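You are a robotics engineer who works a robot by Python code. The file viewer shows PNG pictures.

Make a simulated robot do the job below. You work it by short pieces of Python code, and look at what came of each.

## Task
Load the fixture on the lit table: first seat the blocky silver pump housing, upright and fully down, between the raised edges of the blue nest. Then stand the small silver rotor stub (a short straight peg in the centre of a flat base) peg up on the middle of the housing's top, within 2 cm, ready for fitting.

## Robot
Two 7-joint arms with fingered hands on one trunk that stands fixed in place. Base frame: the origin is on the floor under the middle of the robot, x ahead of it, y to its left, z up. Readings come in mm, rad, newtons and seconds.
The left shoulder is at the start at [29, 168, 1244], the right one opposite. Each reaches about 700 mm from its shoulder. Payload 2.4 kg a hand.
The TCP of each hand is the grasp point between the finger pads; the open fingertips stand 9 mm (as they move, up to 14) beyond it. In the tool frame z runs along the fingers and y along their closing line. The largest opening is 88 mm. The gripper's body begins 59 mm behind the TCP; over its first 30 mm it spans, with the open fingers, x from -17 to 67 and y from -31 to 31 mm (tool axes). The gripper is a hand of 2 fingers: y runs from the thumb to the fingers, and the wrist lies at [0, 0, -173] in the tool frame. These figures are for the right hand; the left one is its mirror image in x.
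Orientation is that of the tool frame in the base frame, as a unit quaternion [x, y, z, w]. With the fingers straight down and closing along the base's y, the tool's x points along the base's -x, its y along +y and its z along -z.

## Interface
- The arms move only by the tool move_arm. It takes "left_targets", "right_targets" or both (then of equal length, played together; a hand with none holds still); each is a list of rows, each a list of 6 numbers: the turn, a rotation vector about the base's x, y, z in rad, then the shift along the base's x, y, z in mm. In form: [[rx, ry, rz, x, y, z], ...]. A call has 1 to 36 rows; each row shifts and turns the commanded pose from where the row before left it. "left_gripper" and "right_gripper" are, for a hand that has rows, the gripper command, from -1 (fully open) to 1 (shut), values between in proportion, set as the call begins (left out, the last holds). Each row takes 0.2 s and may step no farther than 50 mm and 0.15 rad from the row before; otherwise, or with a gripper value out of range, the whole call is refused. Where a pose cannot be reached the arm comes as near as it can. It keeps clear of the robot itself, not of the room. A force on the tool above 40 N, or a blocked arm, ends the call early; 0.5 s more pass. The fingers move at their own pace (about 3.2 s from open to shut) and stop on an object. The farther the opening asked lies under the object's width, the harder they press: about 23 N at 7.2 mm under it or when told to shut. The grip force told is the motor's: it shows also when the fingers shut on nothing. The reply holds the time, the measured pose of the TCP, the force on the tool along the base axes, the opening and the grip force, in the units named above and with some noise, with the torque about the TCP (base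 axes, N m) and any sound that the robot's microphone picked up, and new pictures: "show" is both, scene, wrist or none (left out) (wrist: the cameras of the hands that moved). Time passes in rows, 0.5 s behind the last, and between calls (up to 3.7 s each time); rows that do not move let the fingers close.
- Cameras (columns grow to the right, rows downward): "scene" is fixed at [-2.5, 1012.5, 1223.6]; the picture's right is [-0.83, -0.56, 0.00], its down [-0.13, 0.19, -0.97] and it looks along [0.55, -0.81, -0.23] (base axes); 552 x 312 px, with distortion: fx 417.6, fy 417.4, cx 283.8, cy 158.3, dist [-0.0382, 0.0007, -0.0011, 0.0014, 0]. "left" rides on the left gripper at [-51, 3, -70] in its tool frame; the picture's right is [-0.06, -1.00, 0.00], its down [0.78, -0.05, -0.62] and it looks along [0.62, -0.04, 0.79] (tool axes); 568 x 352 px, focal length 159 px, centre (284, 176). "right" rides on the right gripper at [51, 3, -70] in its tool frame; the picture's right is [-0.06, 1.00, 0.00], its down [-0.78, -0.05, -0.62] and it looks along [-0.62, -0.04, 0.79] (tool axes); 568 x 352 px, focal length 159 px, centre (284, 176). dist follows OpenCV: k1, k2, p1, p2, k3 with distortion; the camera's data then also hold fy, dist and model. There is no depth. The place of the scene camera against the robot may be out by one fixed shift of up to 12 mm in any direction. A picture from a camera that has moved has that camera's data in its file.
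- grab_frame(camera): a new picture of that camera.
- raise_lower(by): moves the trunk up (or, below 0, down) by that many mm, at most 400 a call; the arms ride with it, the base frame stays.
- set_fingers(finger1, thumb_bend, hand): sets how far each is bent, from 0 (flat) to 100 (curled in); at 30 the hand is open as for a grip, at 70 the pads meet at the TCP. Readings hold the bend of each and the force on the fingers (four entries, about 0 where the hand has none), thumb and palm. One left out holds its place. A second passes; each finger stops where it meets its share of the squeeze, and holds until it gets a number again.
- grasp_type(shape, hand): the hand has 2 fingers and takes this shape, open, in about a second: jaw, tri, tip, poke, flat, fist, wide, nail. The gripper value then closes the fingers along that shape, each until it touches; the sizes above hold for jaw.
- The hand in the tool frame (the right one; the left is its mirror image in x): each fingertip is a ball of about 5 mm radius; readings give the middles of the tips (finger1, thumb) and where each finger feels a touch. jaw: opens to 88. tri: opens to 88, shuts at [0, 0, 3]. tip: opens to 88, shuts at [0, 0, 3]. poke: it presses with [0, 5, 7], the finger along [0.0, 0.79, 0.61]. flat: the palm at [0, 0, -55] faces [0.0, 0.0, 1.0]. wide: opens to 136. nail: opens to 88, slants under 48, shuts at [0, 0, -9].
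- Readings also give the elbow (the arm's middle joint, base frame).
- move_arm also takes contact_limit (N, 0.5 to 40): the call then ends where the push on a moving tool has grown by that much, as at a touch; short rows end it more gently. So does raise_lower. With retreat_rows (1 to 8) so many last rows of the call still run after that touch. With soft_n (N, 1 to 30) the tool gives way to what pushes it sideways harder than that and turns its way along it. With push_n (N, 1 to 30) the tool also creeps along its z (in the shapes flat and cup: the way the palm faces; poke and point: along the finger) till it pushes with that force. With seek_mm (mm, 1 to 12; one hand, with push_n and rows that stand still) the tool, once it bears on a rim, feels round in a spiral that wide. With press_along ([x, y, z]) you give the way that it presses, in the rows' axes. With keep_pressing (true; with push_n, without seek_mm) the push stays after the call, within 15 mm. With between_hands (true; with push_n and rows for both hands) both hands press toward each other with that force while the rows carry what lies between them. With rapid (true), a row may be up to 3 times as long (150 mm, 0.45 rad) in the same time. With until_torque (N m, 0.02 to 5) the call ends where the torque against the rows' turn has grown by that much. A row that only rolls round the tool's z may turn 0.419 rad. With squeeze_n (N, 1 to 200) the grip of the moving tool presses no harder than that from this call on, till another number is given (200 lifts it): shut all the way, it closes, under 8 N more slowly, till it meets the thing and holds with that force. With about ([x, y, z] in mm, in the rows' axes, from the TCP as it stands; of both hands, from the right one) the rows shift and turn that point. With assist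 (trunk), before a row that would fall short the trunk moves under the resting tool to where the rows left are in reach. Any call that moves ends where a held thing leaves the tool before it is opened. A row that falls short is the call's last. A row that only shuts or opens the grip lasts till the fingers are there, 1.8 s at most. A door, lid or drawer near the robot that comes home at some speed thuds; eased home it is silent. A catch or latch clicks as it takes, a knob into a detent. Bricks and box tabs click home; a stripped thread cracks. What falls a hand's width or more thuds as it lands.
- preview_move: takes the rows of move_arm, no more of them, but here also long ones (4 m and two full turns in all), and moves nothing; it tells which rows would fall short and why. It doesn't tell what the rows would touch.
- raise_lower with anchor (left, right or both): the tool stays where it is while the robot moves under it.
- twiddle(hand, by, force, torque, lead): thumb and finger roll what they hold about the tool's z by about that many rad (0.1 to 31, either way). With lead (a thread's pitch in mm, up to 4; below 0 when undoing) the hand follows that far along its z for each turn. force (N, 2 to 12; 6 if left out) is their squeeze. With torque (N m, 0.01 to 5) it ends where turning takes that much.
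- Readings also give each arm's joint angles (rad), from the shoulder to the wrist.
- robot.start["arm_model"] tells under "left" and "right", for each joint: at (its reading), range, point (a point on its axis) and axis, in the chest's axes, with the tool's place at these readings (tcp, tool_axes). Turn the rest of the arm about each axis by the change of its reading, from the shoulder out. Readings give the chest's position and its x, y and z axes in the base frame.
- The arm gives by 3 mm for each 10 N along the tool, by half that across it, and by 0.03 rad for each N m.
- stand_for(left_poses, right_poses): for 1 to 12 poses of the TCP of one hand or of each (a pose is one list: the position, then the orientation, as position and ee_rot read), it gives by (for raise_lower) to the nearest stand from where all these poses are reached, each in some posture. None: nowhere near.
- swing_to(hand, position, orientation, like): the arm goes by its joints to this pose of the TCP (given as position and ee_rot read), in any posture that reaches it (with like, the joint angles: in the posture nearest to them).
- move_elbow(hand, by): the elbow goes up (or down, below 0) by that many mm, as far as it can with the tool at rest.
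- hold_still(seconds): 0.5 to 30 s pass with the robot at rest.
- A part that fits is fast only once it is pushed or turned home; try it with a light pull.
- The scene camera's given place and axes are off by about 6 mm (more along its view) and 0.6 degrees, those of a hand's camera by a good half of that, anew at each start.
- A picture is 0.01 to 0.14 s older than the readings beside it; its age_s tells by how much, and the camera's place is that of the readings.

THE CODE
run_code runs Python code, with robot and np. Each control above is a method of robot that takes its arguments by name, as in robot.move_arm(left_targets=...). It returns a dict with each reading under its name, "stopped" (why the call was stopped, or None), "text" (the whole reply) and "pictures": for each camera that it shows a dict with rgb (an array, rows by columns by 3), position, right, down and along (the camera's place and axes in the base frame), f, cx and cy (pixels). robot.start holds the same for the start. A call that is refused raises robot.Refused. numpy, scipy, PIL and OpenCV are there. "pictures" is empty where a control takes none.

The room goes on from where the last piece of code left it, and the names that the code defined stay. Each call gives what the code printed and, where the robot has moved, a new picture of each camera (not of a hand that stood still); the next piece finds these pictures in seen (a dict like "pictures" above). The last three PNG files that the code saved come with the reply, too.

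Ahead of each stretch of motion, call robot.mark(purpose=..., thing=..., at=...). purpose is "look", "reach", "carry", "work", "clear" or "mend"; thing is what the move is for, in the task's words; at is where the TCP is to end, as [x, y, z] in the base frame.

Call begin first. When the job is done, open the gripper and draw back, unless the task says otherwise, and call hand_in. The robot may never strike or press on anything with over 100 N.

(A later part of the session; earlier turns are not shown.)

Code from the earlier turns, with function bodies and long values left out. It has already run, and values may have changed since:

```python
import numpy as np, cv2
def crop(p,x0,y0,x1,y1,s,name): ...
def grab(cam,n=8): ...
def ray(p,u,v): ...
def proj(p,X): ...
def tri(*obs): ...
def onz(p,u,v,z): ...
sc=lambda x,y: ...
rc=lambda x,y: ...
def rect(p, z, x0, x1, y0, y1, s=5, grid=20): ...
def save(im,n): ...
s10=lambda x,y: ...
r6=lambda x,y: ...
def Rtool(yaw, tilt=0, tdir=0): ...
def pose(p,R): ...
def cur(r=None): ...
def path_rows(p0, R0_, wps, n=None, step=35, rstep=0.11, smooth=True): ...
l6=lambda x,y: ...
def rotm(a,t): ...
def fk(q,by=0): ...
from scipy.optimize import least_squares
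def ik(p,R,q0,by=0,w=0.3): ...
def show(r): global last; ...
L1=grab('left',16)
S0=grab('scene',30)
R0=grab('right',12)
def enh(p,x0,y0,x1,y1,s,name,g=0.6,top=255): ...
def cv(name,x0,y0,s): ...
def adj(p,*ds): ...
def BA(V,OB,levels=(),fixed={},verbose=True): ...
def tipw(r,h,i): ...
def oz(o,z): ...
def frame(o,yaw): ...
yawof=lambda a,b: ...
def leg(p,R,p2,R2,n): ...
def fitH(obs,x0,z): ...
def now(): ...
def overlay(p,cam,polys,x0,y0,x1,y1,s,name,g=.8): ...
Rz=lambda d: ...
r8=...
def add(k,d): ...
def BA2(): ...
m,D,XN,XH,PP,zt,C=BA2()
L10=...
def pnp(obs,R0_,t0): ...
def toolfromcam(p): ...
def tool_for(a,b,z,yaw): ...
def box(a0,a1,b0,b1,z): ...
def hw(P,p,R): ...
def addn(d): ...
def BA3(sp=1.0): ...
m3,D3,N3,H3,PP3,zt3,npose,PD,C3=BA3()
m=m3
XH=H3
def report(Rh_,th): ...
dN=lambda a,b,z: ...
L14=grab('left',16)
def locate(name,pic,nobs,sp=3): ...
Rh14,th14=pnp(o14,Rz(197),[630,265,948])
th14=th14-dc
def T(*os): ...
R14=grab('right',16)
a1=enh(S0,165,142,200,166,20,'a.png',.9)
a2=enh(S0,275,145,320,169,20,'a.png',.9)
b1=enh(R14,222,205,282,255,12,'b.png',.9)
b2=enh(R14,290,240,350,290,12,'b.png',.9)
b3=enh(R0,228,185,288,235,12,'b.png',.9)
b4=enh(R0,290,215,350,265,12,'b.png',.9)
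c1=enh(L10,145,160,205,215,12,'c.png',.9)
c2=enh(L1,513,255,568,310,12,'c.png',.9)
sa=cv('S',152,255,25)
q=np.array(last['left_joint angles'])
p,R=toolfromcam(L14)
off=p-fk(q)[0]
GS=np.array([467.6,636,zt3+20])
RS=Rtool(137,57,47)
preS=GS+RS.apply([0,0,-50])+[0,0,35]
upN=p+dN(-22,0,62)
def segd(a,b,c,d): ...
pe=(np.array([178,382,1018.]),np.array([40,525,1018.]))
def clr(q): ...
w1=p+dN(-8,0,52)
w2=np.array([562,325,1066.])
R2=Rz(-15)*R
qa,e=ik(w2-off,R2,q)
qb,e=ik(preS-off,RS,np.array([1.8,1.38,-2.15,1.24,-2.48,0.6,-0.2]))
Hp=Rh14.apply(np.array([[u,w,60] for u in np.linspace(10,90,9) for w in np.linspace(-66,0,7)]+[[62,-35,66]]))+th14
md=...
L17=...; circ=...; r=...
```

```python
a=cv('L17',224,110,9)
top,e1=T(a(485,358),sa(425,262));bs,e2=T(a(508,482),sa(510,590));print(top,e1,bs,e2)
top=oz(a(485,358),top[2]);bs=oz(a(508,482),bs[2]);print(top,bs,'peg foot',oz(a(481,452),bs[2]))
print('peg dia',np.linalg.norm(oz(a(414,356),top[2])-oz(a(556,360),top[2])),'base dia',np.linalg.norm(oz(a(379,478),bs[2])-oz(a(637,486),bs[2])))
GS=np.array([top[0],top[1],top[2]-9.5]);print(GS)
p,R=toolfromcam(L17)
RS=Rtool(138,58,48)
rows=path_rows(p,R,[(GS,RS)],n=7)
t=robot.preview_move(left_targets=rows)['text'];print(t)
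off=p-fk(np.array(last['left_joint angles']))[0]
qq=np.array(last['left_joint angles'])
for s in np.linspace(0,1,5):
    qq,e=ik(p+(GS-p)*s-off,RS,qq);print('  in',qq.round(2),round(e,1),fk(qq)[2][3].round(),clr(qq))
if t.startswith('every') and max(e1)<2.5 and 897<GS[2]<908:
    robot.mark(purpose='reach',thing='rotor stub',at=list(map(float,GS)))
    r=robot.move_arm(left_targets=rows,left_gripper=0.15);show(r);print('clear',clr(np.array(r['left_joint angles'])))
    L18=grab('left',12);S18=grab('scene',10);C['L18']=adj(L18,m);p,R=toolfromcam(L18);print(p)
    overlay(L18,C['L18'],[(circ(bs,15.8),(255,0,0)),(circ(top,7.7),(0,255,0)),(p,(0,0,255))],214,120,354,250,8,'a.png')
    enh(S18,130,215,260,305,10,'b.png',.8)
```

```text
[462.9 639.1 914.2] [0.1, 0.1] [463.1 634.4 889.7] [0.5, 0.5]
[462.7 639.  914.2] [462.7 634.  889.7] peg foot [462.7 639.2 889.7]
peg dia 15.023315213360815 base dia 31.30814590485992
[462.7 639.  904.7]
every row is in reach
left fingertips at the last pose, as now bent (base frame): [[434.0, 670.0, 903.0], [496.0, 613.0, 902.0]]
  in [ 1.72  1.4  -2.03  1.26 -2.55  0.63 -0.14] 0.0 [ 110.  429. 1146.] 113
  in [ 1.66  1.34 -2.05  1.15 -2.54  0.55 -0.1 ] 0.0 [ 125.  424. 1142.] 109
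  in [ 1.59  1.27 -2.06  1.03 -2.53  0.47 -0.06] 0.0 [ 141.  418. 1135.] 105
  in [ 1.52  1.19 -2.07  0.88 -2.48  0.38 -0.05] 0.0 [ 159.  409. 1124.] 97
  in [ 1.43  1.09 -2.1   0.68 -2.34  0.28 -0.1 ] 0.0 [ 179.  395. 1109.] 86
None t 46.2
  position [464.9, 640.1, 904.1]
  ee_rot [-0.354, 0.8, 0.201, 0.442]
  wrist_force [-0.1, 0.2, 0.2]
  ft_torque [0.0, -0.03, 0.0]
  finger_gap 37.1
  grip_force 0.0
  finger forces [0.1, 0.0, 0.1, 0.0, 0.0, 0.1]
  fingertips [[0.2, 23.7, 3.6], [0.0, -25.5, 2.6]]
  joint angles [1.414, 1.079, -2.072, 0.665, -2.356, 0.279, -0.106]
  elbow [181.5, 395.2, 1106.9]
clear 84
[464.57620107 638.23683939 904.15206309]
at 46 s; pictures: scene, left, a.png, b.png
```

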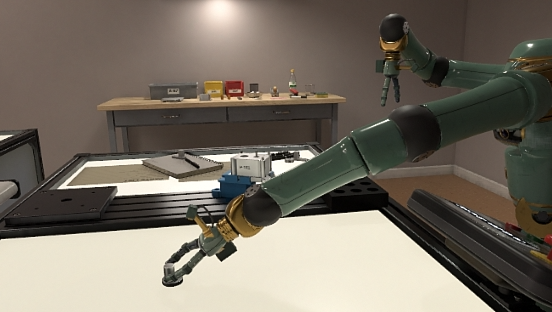

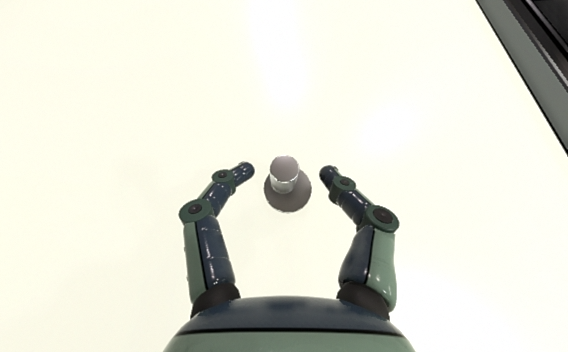

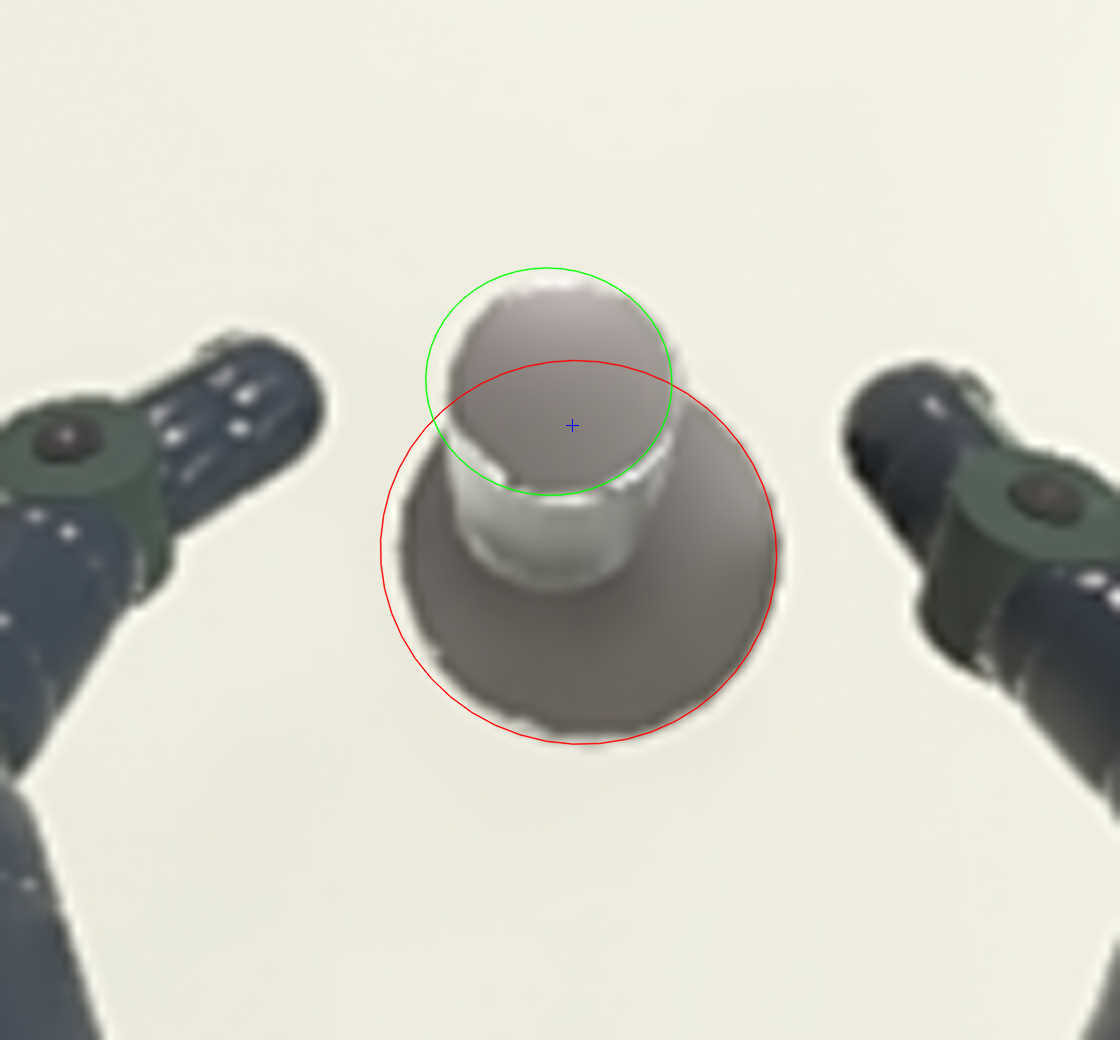

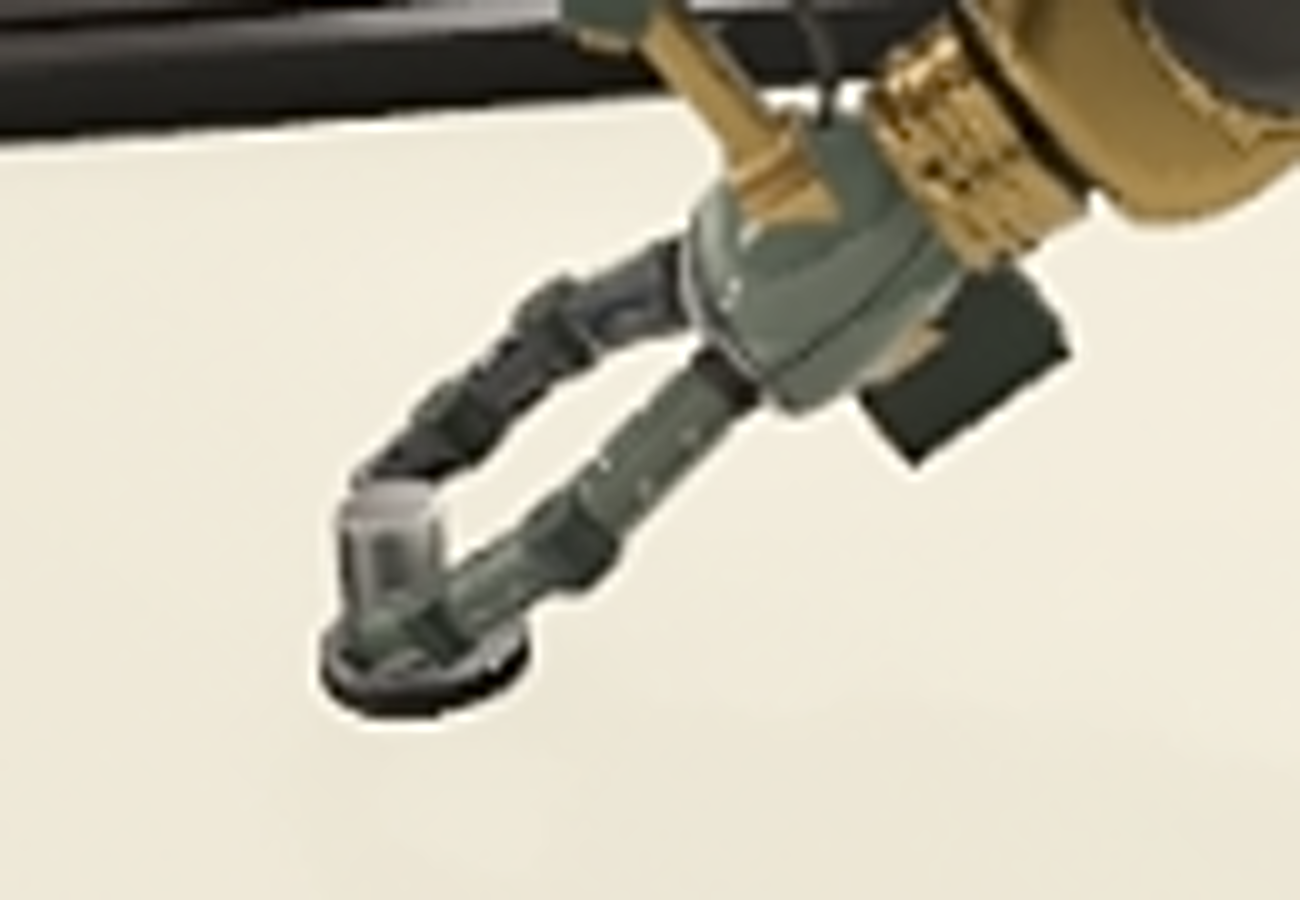

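```python
fw=np.array([np.cos(np.radians(48)),np.sin(np.radians(48)),0]);lf=np.array([-fw[1],fw[0],0])
d=-1.8*fw+1.5*lf+[0,0,0.5]
r=robot.move_arm(left_targets=[[0,0,0,*map(float,d)]]+[[0]*6]*5,left_gripper=1,squeeze_n=10);show(r)
L19=grab('left',12);C['L19']=adj(L19,m);p19,R19=toolfromcam(L19);print(p19);r19=r
overlay(L19,C['L19'],[(circ(bs,15.8),(255,0,0)),(circ(top,7.7),(0,255,0)),(p19,(0,0,255))],214,120,354,250,8,'a.png')
S19=grab('scene',16);enh(S19,130,215,260,305,10,'b.png',.8);enh(S19,200,130,290,210,14,'c.png',.7)
```

```text
None t 47.7
  position [462.8, 638.9, 904.9]
  ee_rot [-0.354, 0.8, 0.201, 0.442]
  wrist_force [-0.9, 0.2, 0.2]
  ft_torque [-0.03, 0.0, 0.0]
  finger_gap 12.9
  grip_force 9.7
  finger forces [9.3, 0.0, 0.0, 0.0, 9.3, 0.0]
  fingertips [[0.5, 11.4, 3.6], [0.2, -9.8, 2.5]]
  joint angles [1.419, 1.1, -2.059, 0.7, -2.398, 0.295, -0.08]
  elbow [176.8, 398.1, 1108.9]
[462.62458576 638.78055638 904.43681651]
at 48 s; pictures: scene, left, a.png, b.png, c.png
```

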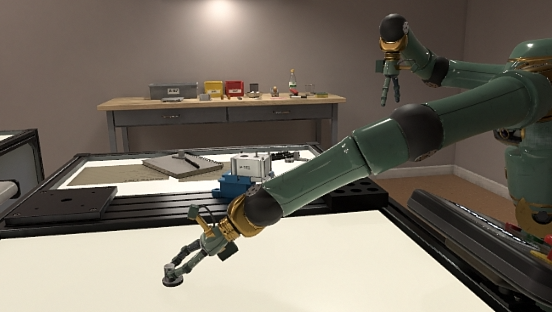

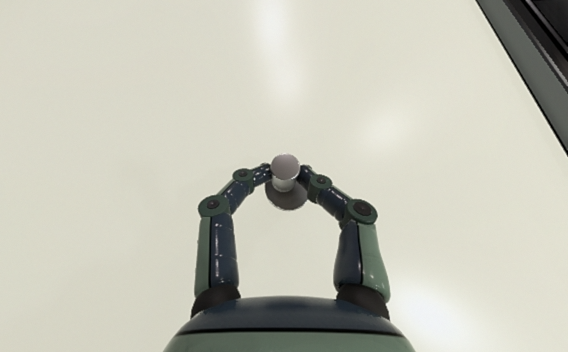

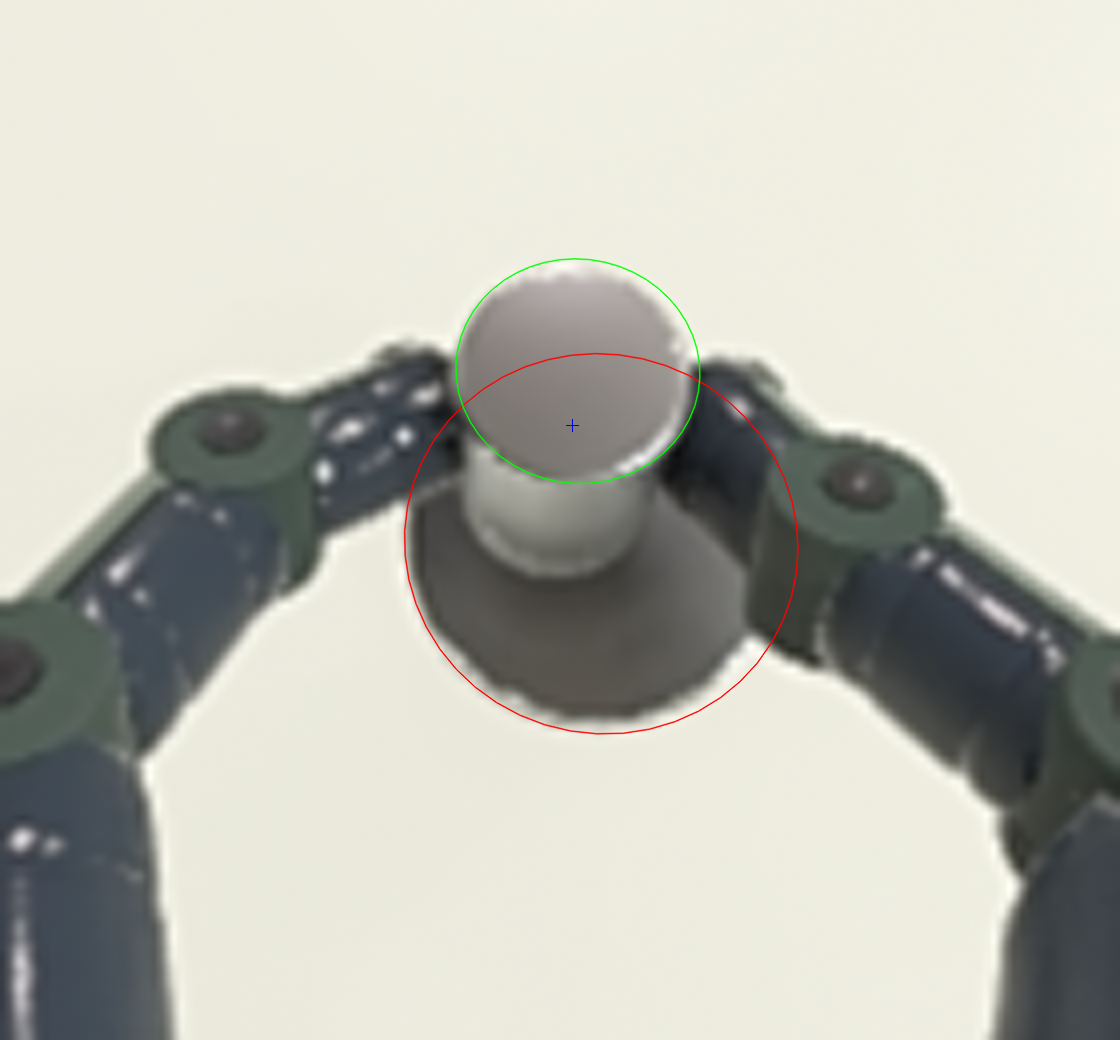

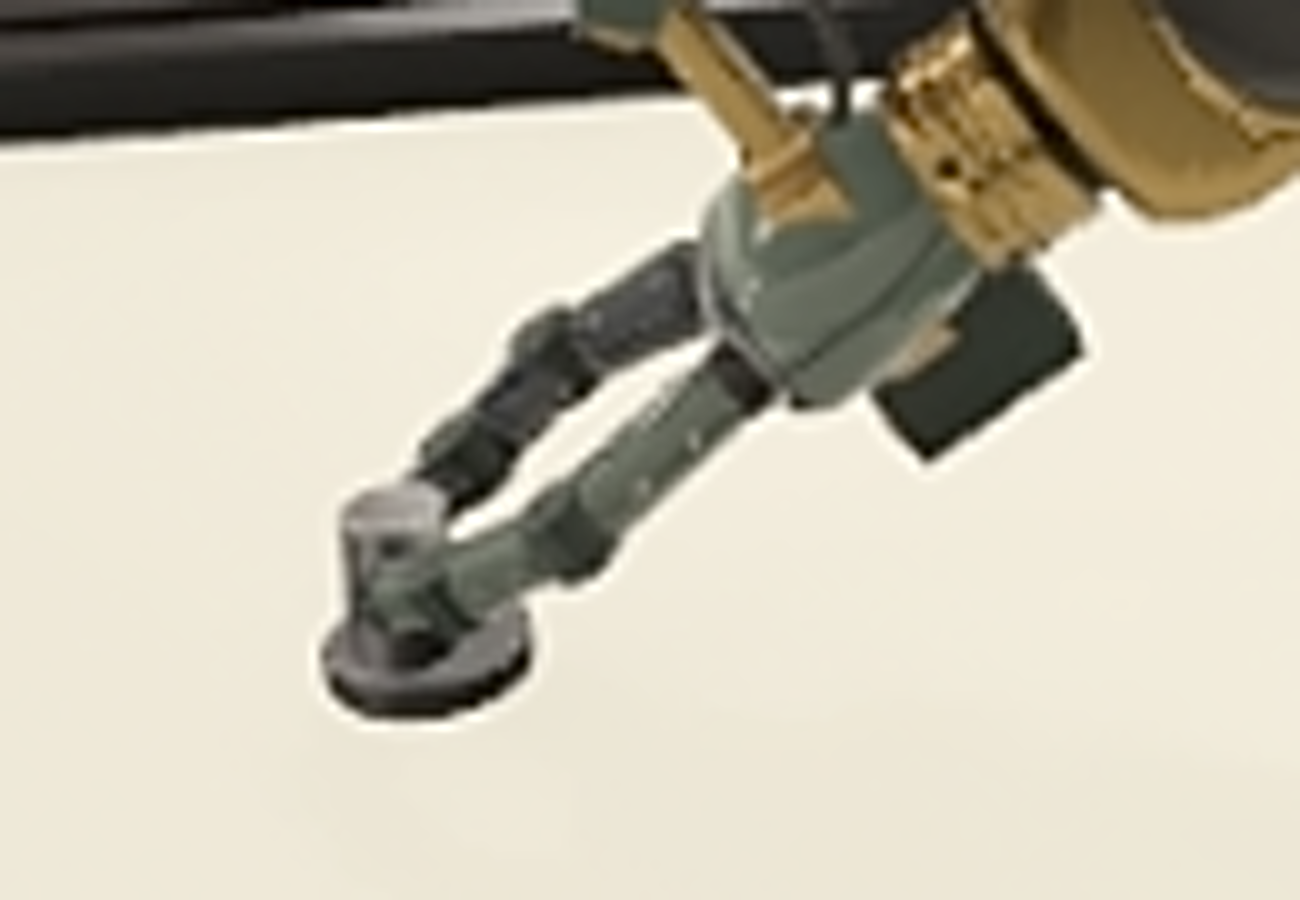

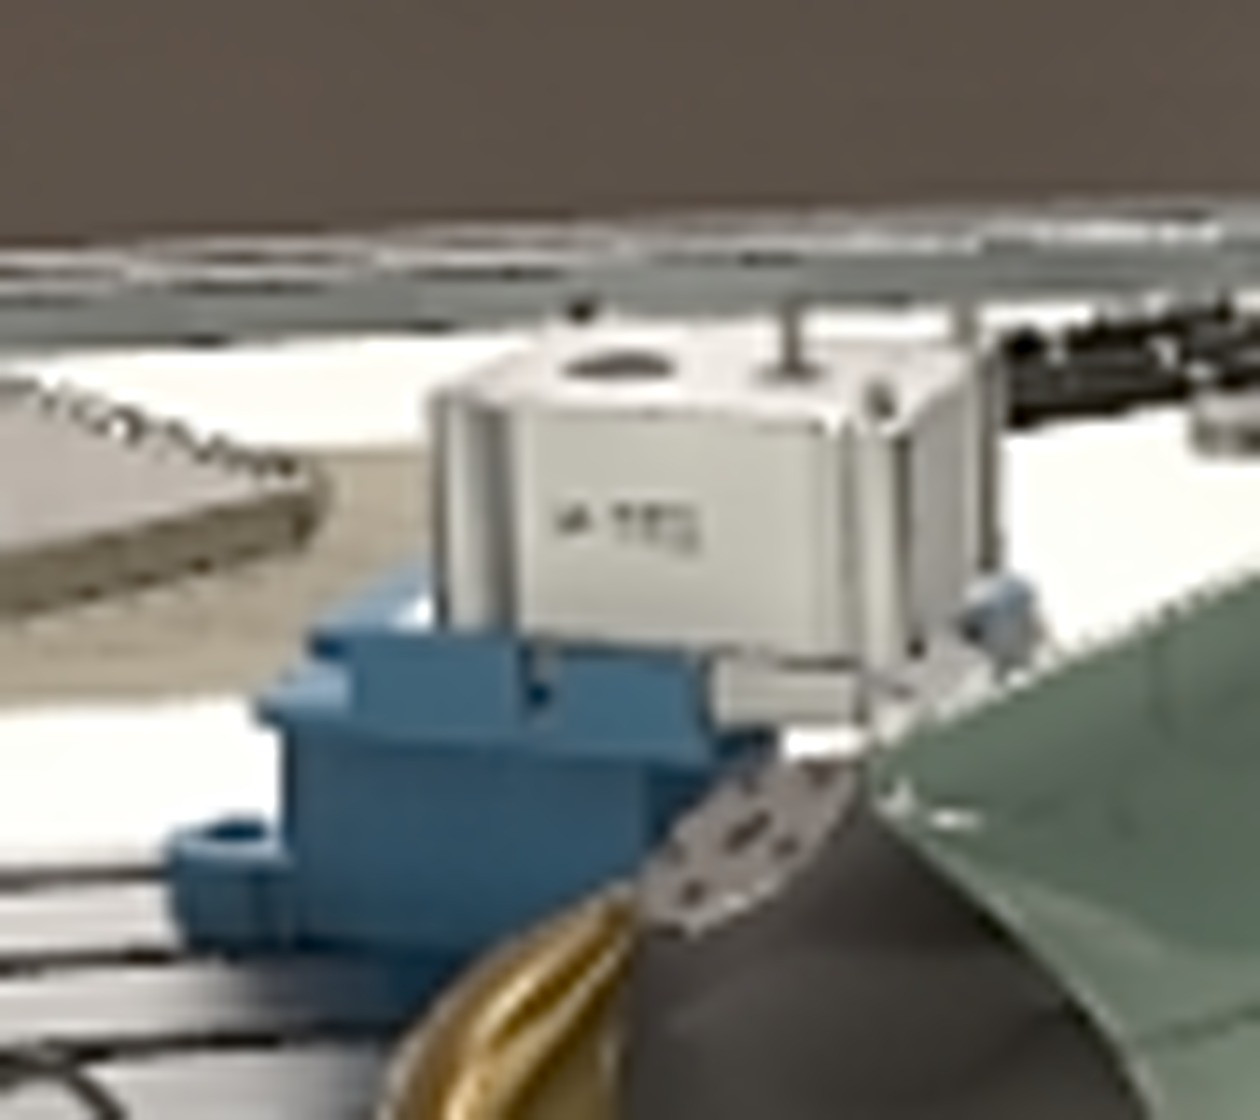

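```python
a=cv('L19',214,120,8)
bc=oz(a(598,535),889.0);bc[2]=zt3;bin_=R19.inv().apply(bc-p19);print(bc,bc-p19)
RP=Rz(-25)*R19
tgt=Rh14.apply([40.5,-34,51])+th14
PPl=tgt-RP.apply(bin_);print(tgt,PPl)
hov=PPl+[0,0,24]
rows=path_rows(p19,R19,[(p19+[-2,-8,40],R19),([510,500,1035],Rz(-10)*R19),(hov+[-14,45,14],Rz(-23)*R19),(hov,RP)],n=22)
t=robot.preview_move(left_targets=rows+[[0,0,0,0,0,-26]])['text'];print(t);print(np.round(rows,1)[:,3:].tolist())
if t.startswith('every'):
    robot.mark(purpose='carry',thing='rotor stub',at=list(map(float,PPl)))
    r=robot.move_arm(left_targets=rows);show(r)
    L20=grab('left',12);S20=grab('scene',12);C['L20']=adj(L20,m);p20,R20=toolfromcam(L20);print(p20)
    overlay(L20,C['L20'],[(Rh14.apply(v)+th14,(255,0,0)) for v in XH.values()],204,120,364,290,7,'a.png')
    save(np.hstack([enh(L19,244,140,324,220,8,'b.png'),enh(L20,244,140,324,220,8,'b.png')]),'b.png')
    enh(S20,200,105,290,185,14,'c.png',.7)
```

```text
[462.5        634.2        883.45065842] [ -0.12458576  -4.58055638 -20.98615809]
[595.54708112 282.34530211 997.19343587] [ 597.59582093  286.44404381 1018.17959396]
every row is in reach
left fingertips at the last pose, as now bent (base frame): [[594.0, 299.0, 1015.0], [602.0, 279.0, 1015.0]]
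[[-1.1, -1.3, 12.2], [-0.7, -2.7, 14.3], [-0.2, -4.1, 13.9], [1.1, -6.9, 13.3], [3.3, -11.2, 14.1], [5.5, -15.4, 14.4], [7.4, -19.1, 14.0], [8.9, -21.8, 12.8], [9.6, -23.2, 10.9], [9.5, -22.9, 8.1], [8.8, -21.5, 5.2], [9.6, -21.9, 4.5], [10.3, -22.3, 4.0], [10.4, -22.3, 3.4], [10.1, -21.9, 2.7], [9.4, -21.1, 2.0], [8.4, -19.9, 1.3], [7.2, -18.3, 0.6], [5.9, -16.6, -0.5], [4.7, -14.7, -4.0], [3.8, -12.7, -5.1], [3.0, -10.4, -4.4]]
None t 53.3
  position [596.5, 287.8, 1041.1]
  ee_rot [-0.173, 0.858, 0.098, 0.474]
  wrist_force [0.4, 0.7, 0.2]
  ft_torque [0.01, 0.0, -0.02]
  finger_gap 12.8
  grip_force 10.0
  finger forces [9.1, 0.1, 0.0, 0.0, 9.1, 0.0]
  fingertips [[0.5, 11.4, 3.6], [0.2, -9.8, 2.5]]
  joint angles [1.848, 0.813, -1.955, 1.468, -2.443, 0.986, -0.117]
  elbow [240.4, 348.2, 1184.1]
[ 594.27307311  286.48896533 1040.92374513]
at 53 s; pictures: scene, left, a.png, b.png, c.png
```

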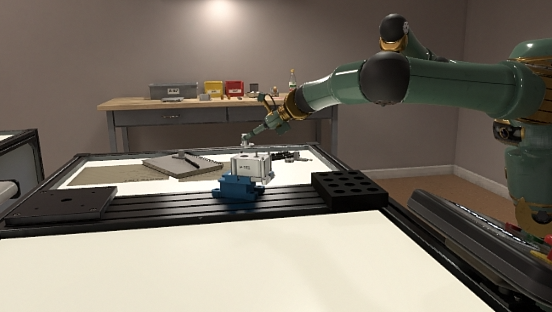

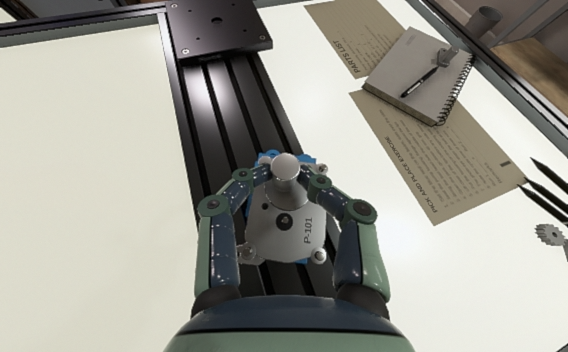

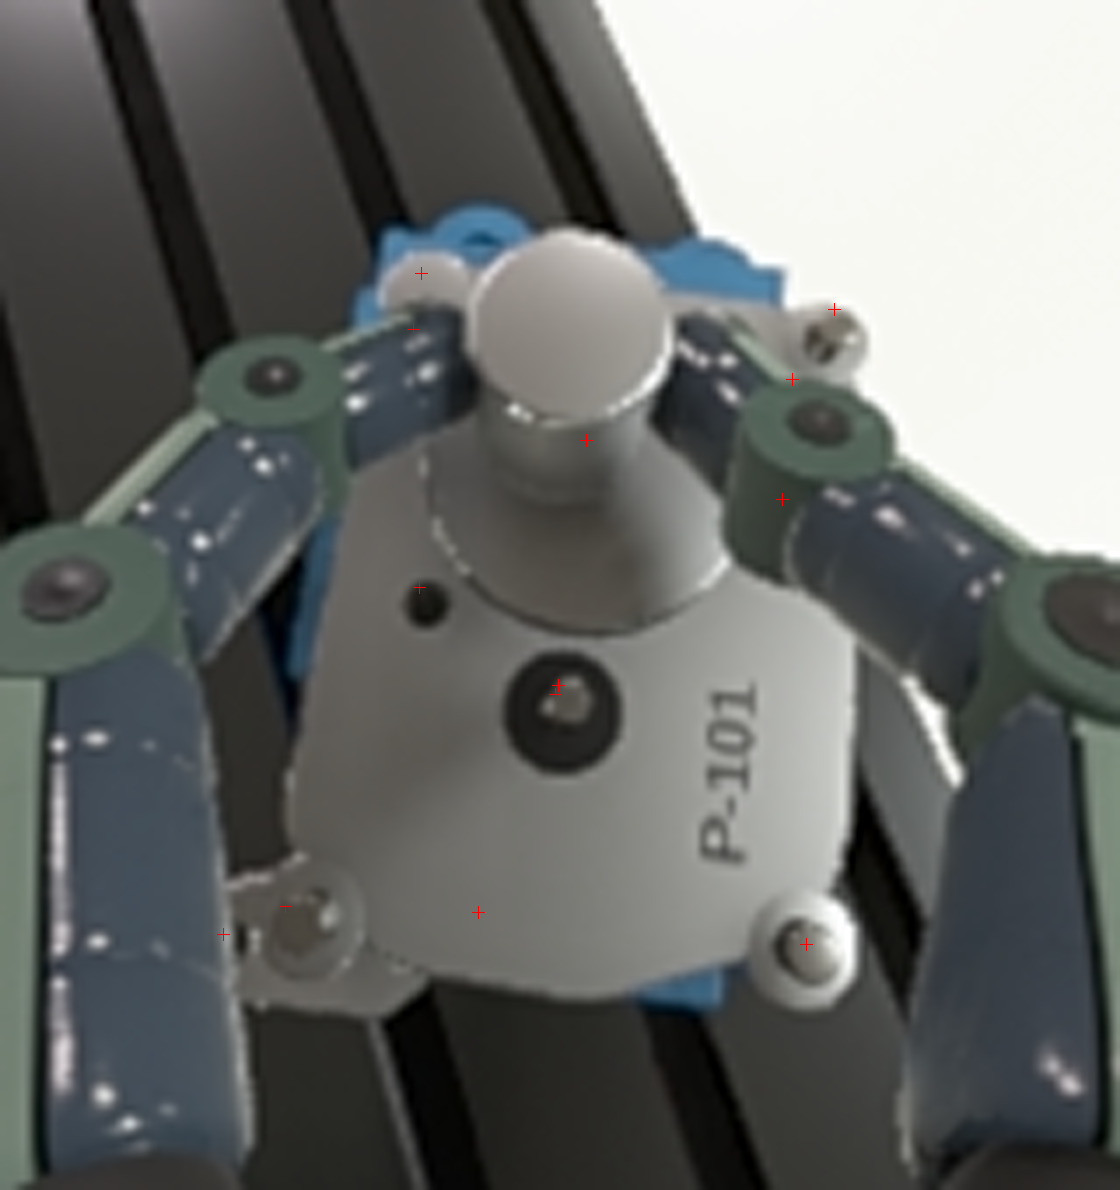

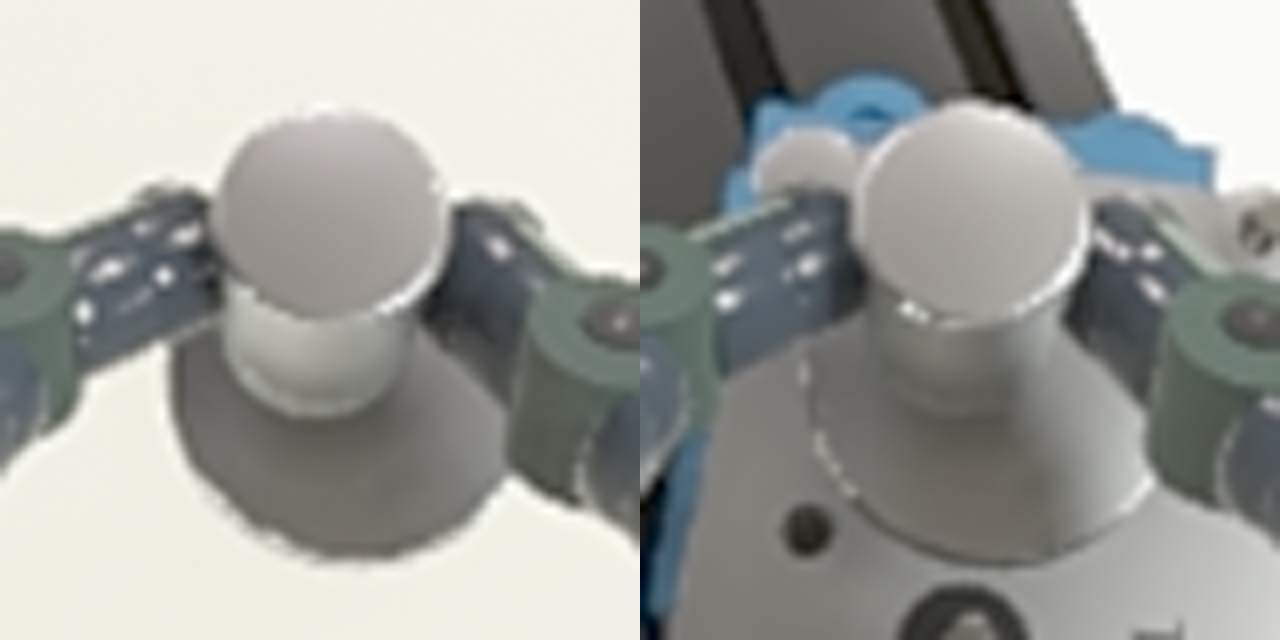

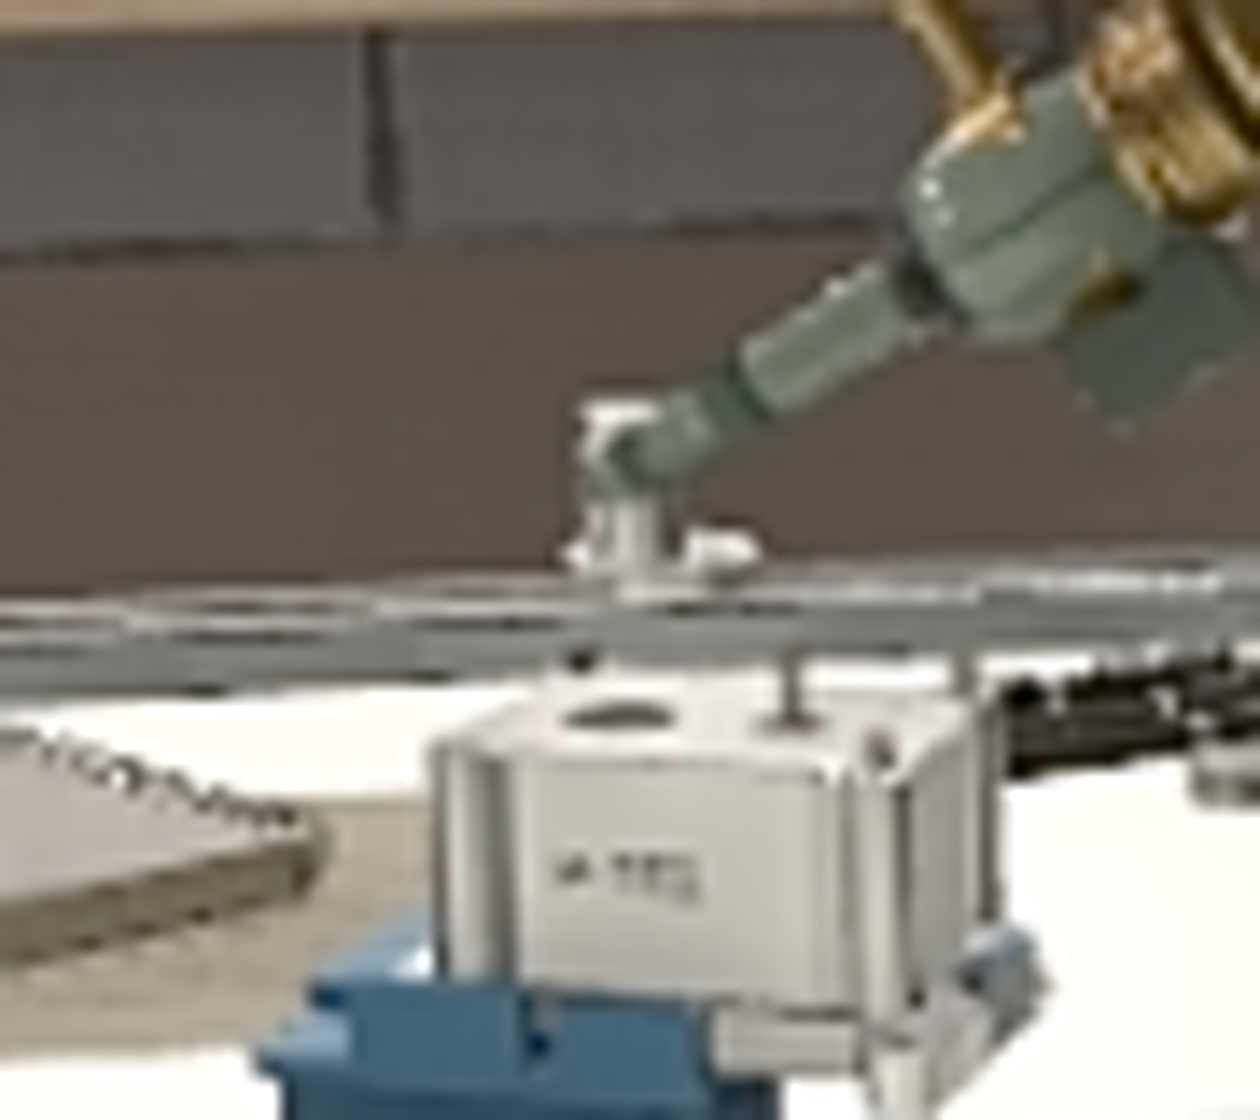

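```python
a=cv('L20',204,120,7)
o20=dict(pinh=a(562,712),h2=a(427,606),pintop=a(565,701),sL=a(809,955),sR=a(296,921),sB=a(836,330),disc=a(425,290))
def fit4(obs,x0):
    f=lambda x:np.concatenate([proj(C[o[0]],frame(x[:3],x[3])[1](XH[n]))[0]-o[1:3] for n,o in obs.items()])
    r_=least_squares(f,x0);print(r_.x.round(1),np.abs(r_.fun).max().round(2));return r_.x
h20=fit4(o20,[*th14,197.7]);toT,frT=frame(h20[:3],h20[3])
bnow=p20+R20.apply(bin_);print('base in housing frame',toT(bnow))
d=frT([40.2,-34,50.9])-bnow;print(d)
if np.linalg.norm(d[:2])<6 and -28<d[2]<-19:
    rows=[[0,0,0,d[0]*.6,d[1]*.6,-4],[0,0,0,d[0]*.4,d[1]*.4,-5],[0,0,0,0,0,-5],[0,0,0,0,0,-4]]
    rem=-d[2]-18+2.0;n=int(np.ceil(rem/1.3));rows+=[[0,0,0,0,0,-rem/n]]*n
    r=robot.move_arm(left_targets=[list(map(float,x)) for x in rows],contact_limit=2.5);show(r)
    L21=grab('left',12);S21=grab('scene',16);p21,R21=toolfromcam(L21);print(p21,toT(p21+R21.apply(bin_)))
    enh(L21,204,120,364,290,7,'a.png',.8);enh(S21,215,125,285,175,18,'b.png',.8)
```

```text
[643.4 261.1 943.8 197.9] 0.41
base in housing frame [ 42.4 -35.9  76.2]
[  2.64055768  -1.09853843 -25.2973588 ]
stopped in row 12 (left hand): the force on the tool changed by as much as was asked; the commanded pose now lies on the row's line, as far along as the tool got t 56.2
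  position [598.6, 286.4, 1016.9]
  ee_rot [-0.173, 0.858, 0.099, 0.473]
  wrist_force [0.6, 0.6, 1.3]
  ft_torque [-0.01, -0.04, -0.01]
  finger_gap 12.8
  grip_force 9.9
  finger forces [9.2, 0.0, 0.0, 0.1, 9.0, 0.0]
  fingertips [[0.5, 11.4, 3.6], [0.2, -9.8, 2.5]]
  joint angles [1.789, 0.792, -1.957, 1.433, -2.494, 0.956, -0.072]
  elbow [246.4, 340.9, 1176.5]
[ 599.9453758   284.44522881 1017.09359512] [ 37.6 -32.2  52.4]
at 56 s; pictures: scene, left, a.png, b.png
```

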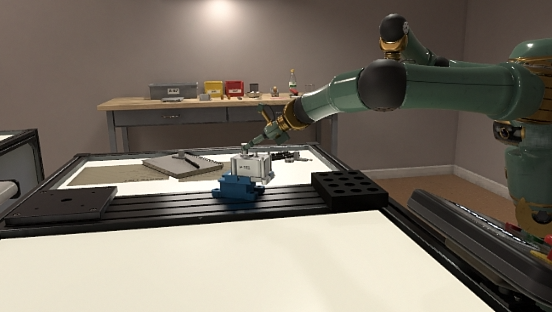

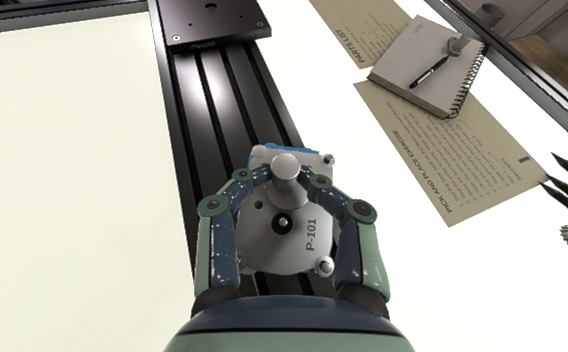

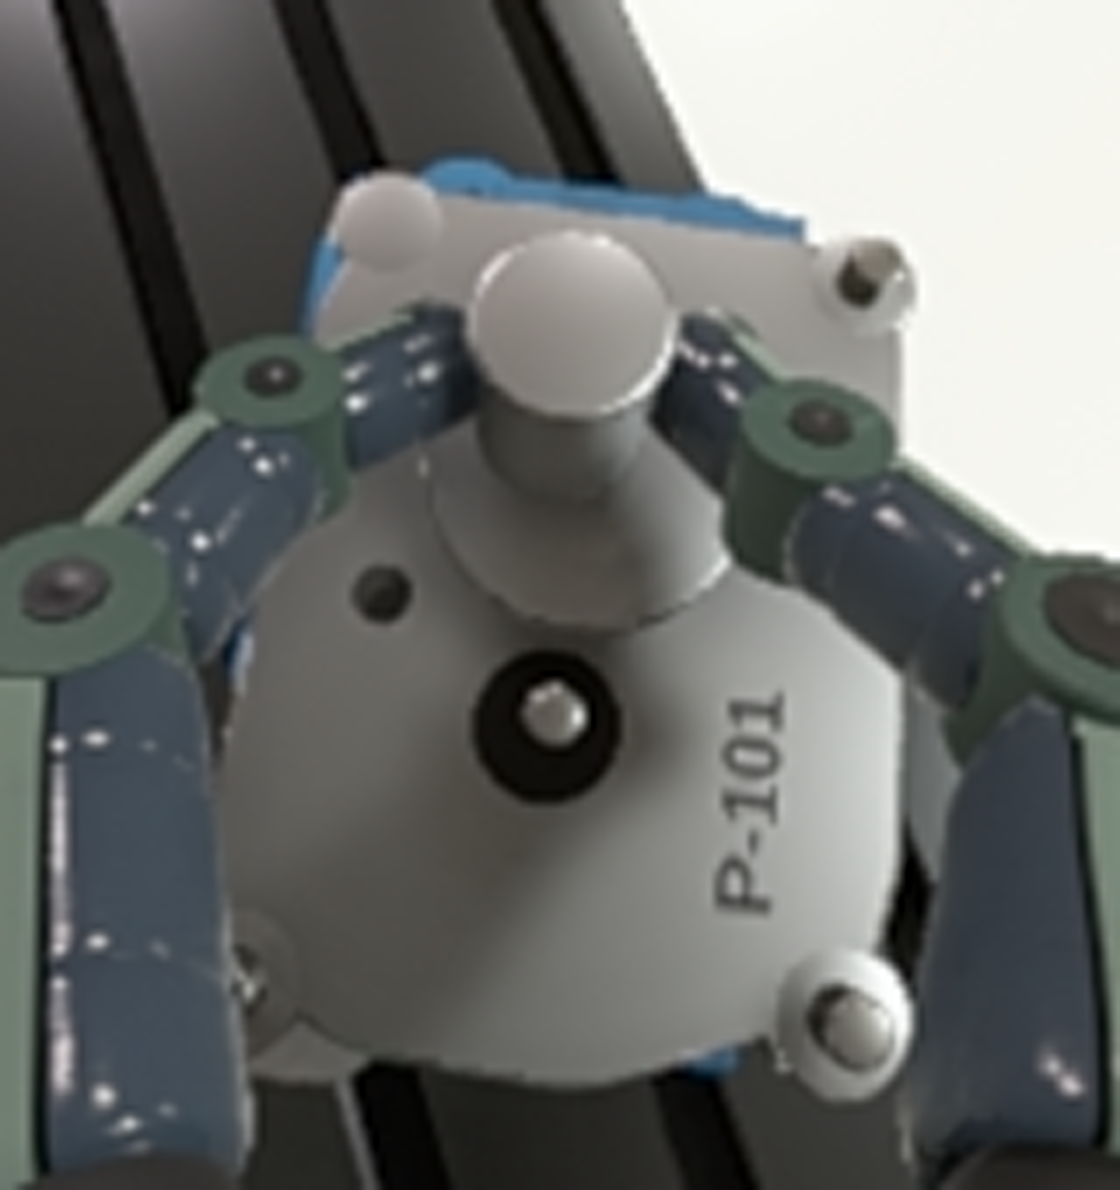

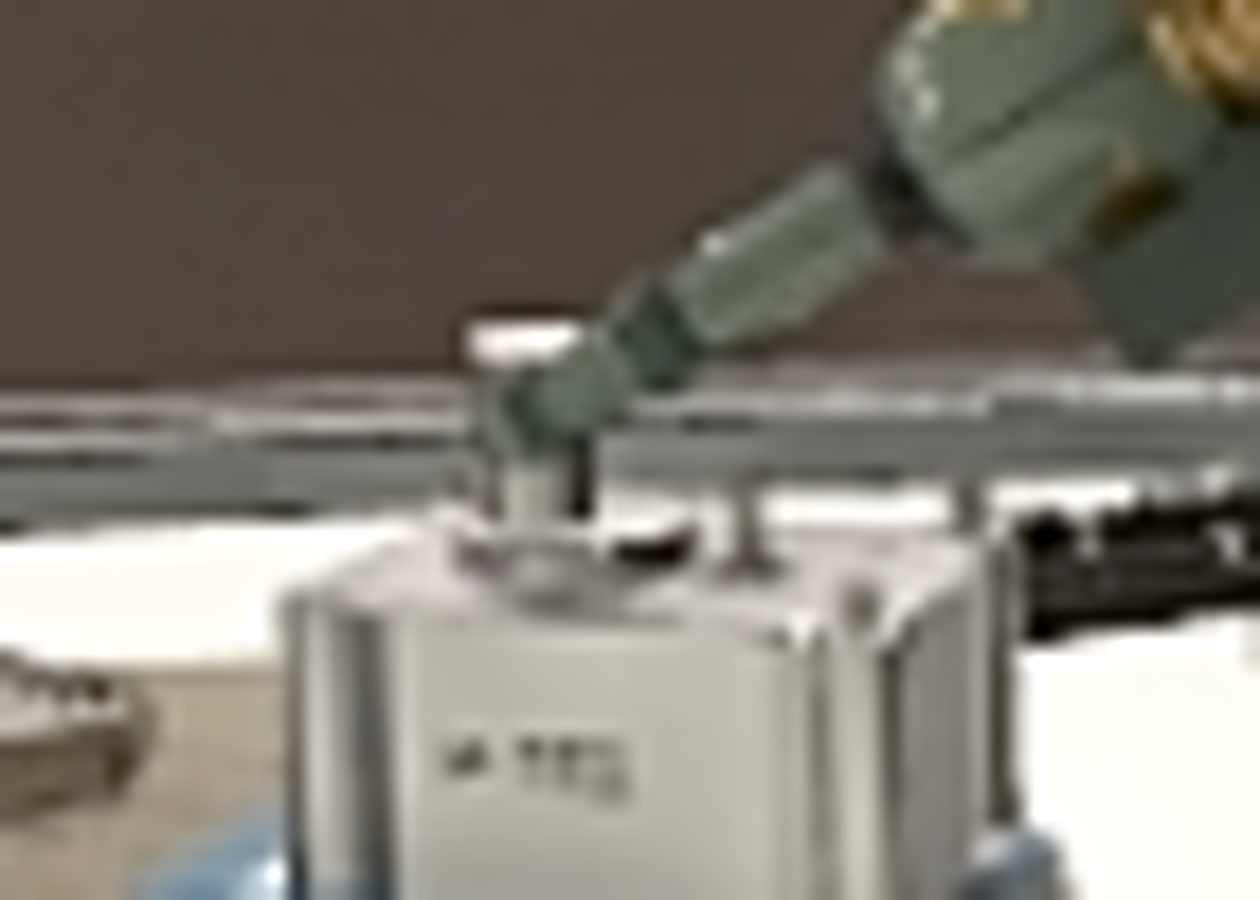

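```python
C['L21']=adj(L21,m);a=cv('L21',204,120,7)
o21=dict(pinh=a(547,726),h2=a(383,594),pintop=a(555,713),sL=a(858,1028),sB=a(879,264),disc=a(388,221))
h21=fit4(o21,h20);toT,frT=frame(h21[:3],h21[3]);ztop=h21[2]+50.9
pts_=np.array([toT(oz(a(*q_),ztop+5.5))[:2] for q_ in ((423,465),(440,540),(500,608),(590,633),(670,618),(725,570))])
cf=least_squares(lambda x:np.linalg.norm(pts_-x[:2],axis=1)-x[2],[38,-33,15]).x
pg_=toT(oz(a(571,326),ztop+30.5))
print('base',cf.round(1),'peg',pg_,'from middle',np.linalg.norm(cf[:2]-[49.5,-34]).round(1),np.linalg.norm(pg_[:2]-[49.5,-34]).round(1),toT(p21+R21.apply(bin_)))
```

```text
[646.  260.3 943.  198.1] 0.64
base [ 38.6 -34.1  15.8] peg [ 35.4 -37.6  81.4] from middle 10.9 14.6 [ 39.7 -34.   53.1]
at 56 s; pictures: none, as the robot has not moved
```

```python
end=p21+R21.apply([0,0,-95])+[0,0,35]
robot.mark(purpose='clear',thing='rotor stub',at=list(map(float,end)))
r=robot.move_arm(left_targets=[[0]*6],left_gripper=0.25);show(r)
L22=grab('left',10)
if r['left_finger_gap']>26:
    rows=path_rows(p21,R21,[(p21+R21.apply([0,0,-22])+[0,0,18],R21),(end,R21)],n=9)
    r=robot.move_arm(left_targets=rows,left_gripper=-1);show(r)
L23=grab('left',12);S23=grab('scene',20);R23=grab('right',12)
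save(np.hstack([enh(L22,224,120,354,290,5,'a.png',.8),enh(L23,224,20,354,190,5,'a.png',.8)]),'a.png');enh(S23,200,130,290,210,14,'b.png',.8);enh(R23,385,170,485,240,12,'c.png',.8)
```

```text
None t 57.3
  position [598.6, 286.4, 1016.6]
  ee_rot [-0.173, 0.858, 0.098, 0.474]
  wrist_force [0.1, -0.7, -0.2]
  ft_torque [0.01, -0.03, 0.0]
  finger_gap 33.8
  grip_force 0.0
  finger forces [0.0, 0.0, 0.0, 0.1, 0.0, 0.1]
  fingertips [[0.2, 22.2, 3.2], [-0.1, -21.5, 3.2]]
  joint angles [1.789, 0.792, -1.957, 1.435, -2.496, 0.958, -0.072]
  elbow [245.7, 342.7, 1172.1]
None t 59.5
  position [524.8, 253.5, 1101.8]
  ee_rot [-0.173, 0.858, 0.098, 0.474]
  wrist_force [0.1, -0.4, 0.4]
  ft_torque [0.01, -0.01, 0.0]
  finger_gap 87.2
  grip_force 0.1
  finger forces [0.0, 0.0, 0.0, 0.0, 0.0, 0.0]
  fingertips [[-0.7, 48.6, 3.2], [-0.1, -49.9, 3.1]]
  joint angles [2.005, 0.946, -1.88, 1.874, -2.384, 1.299, -0.093]
  elbow [206.2, 371.4, 1208.9]
at 60 s; pictures: scene, left, a.png, b.png, c.png
```

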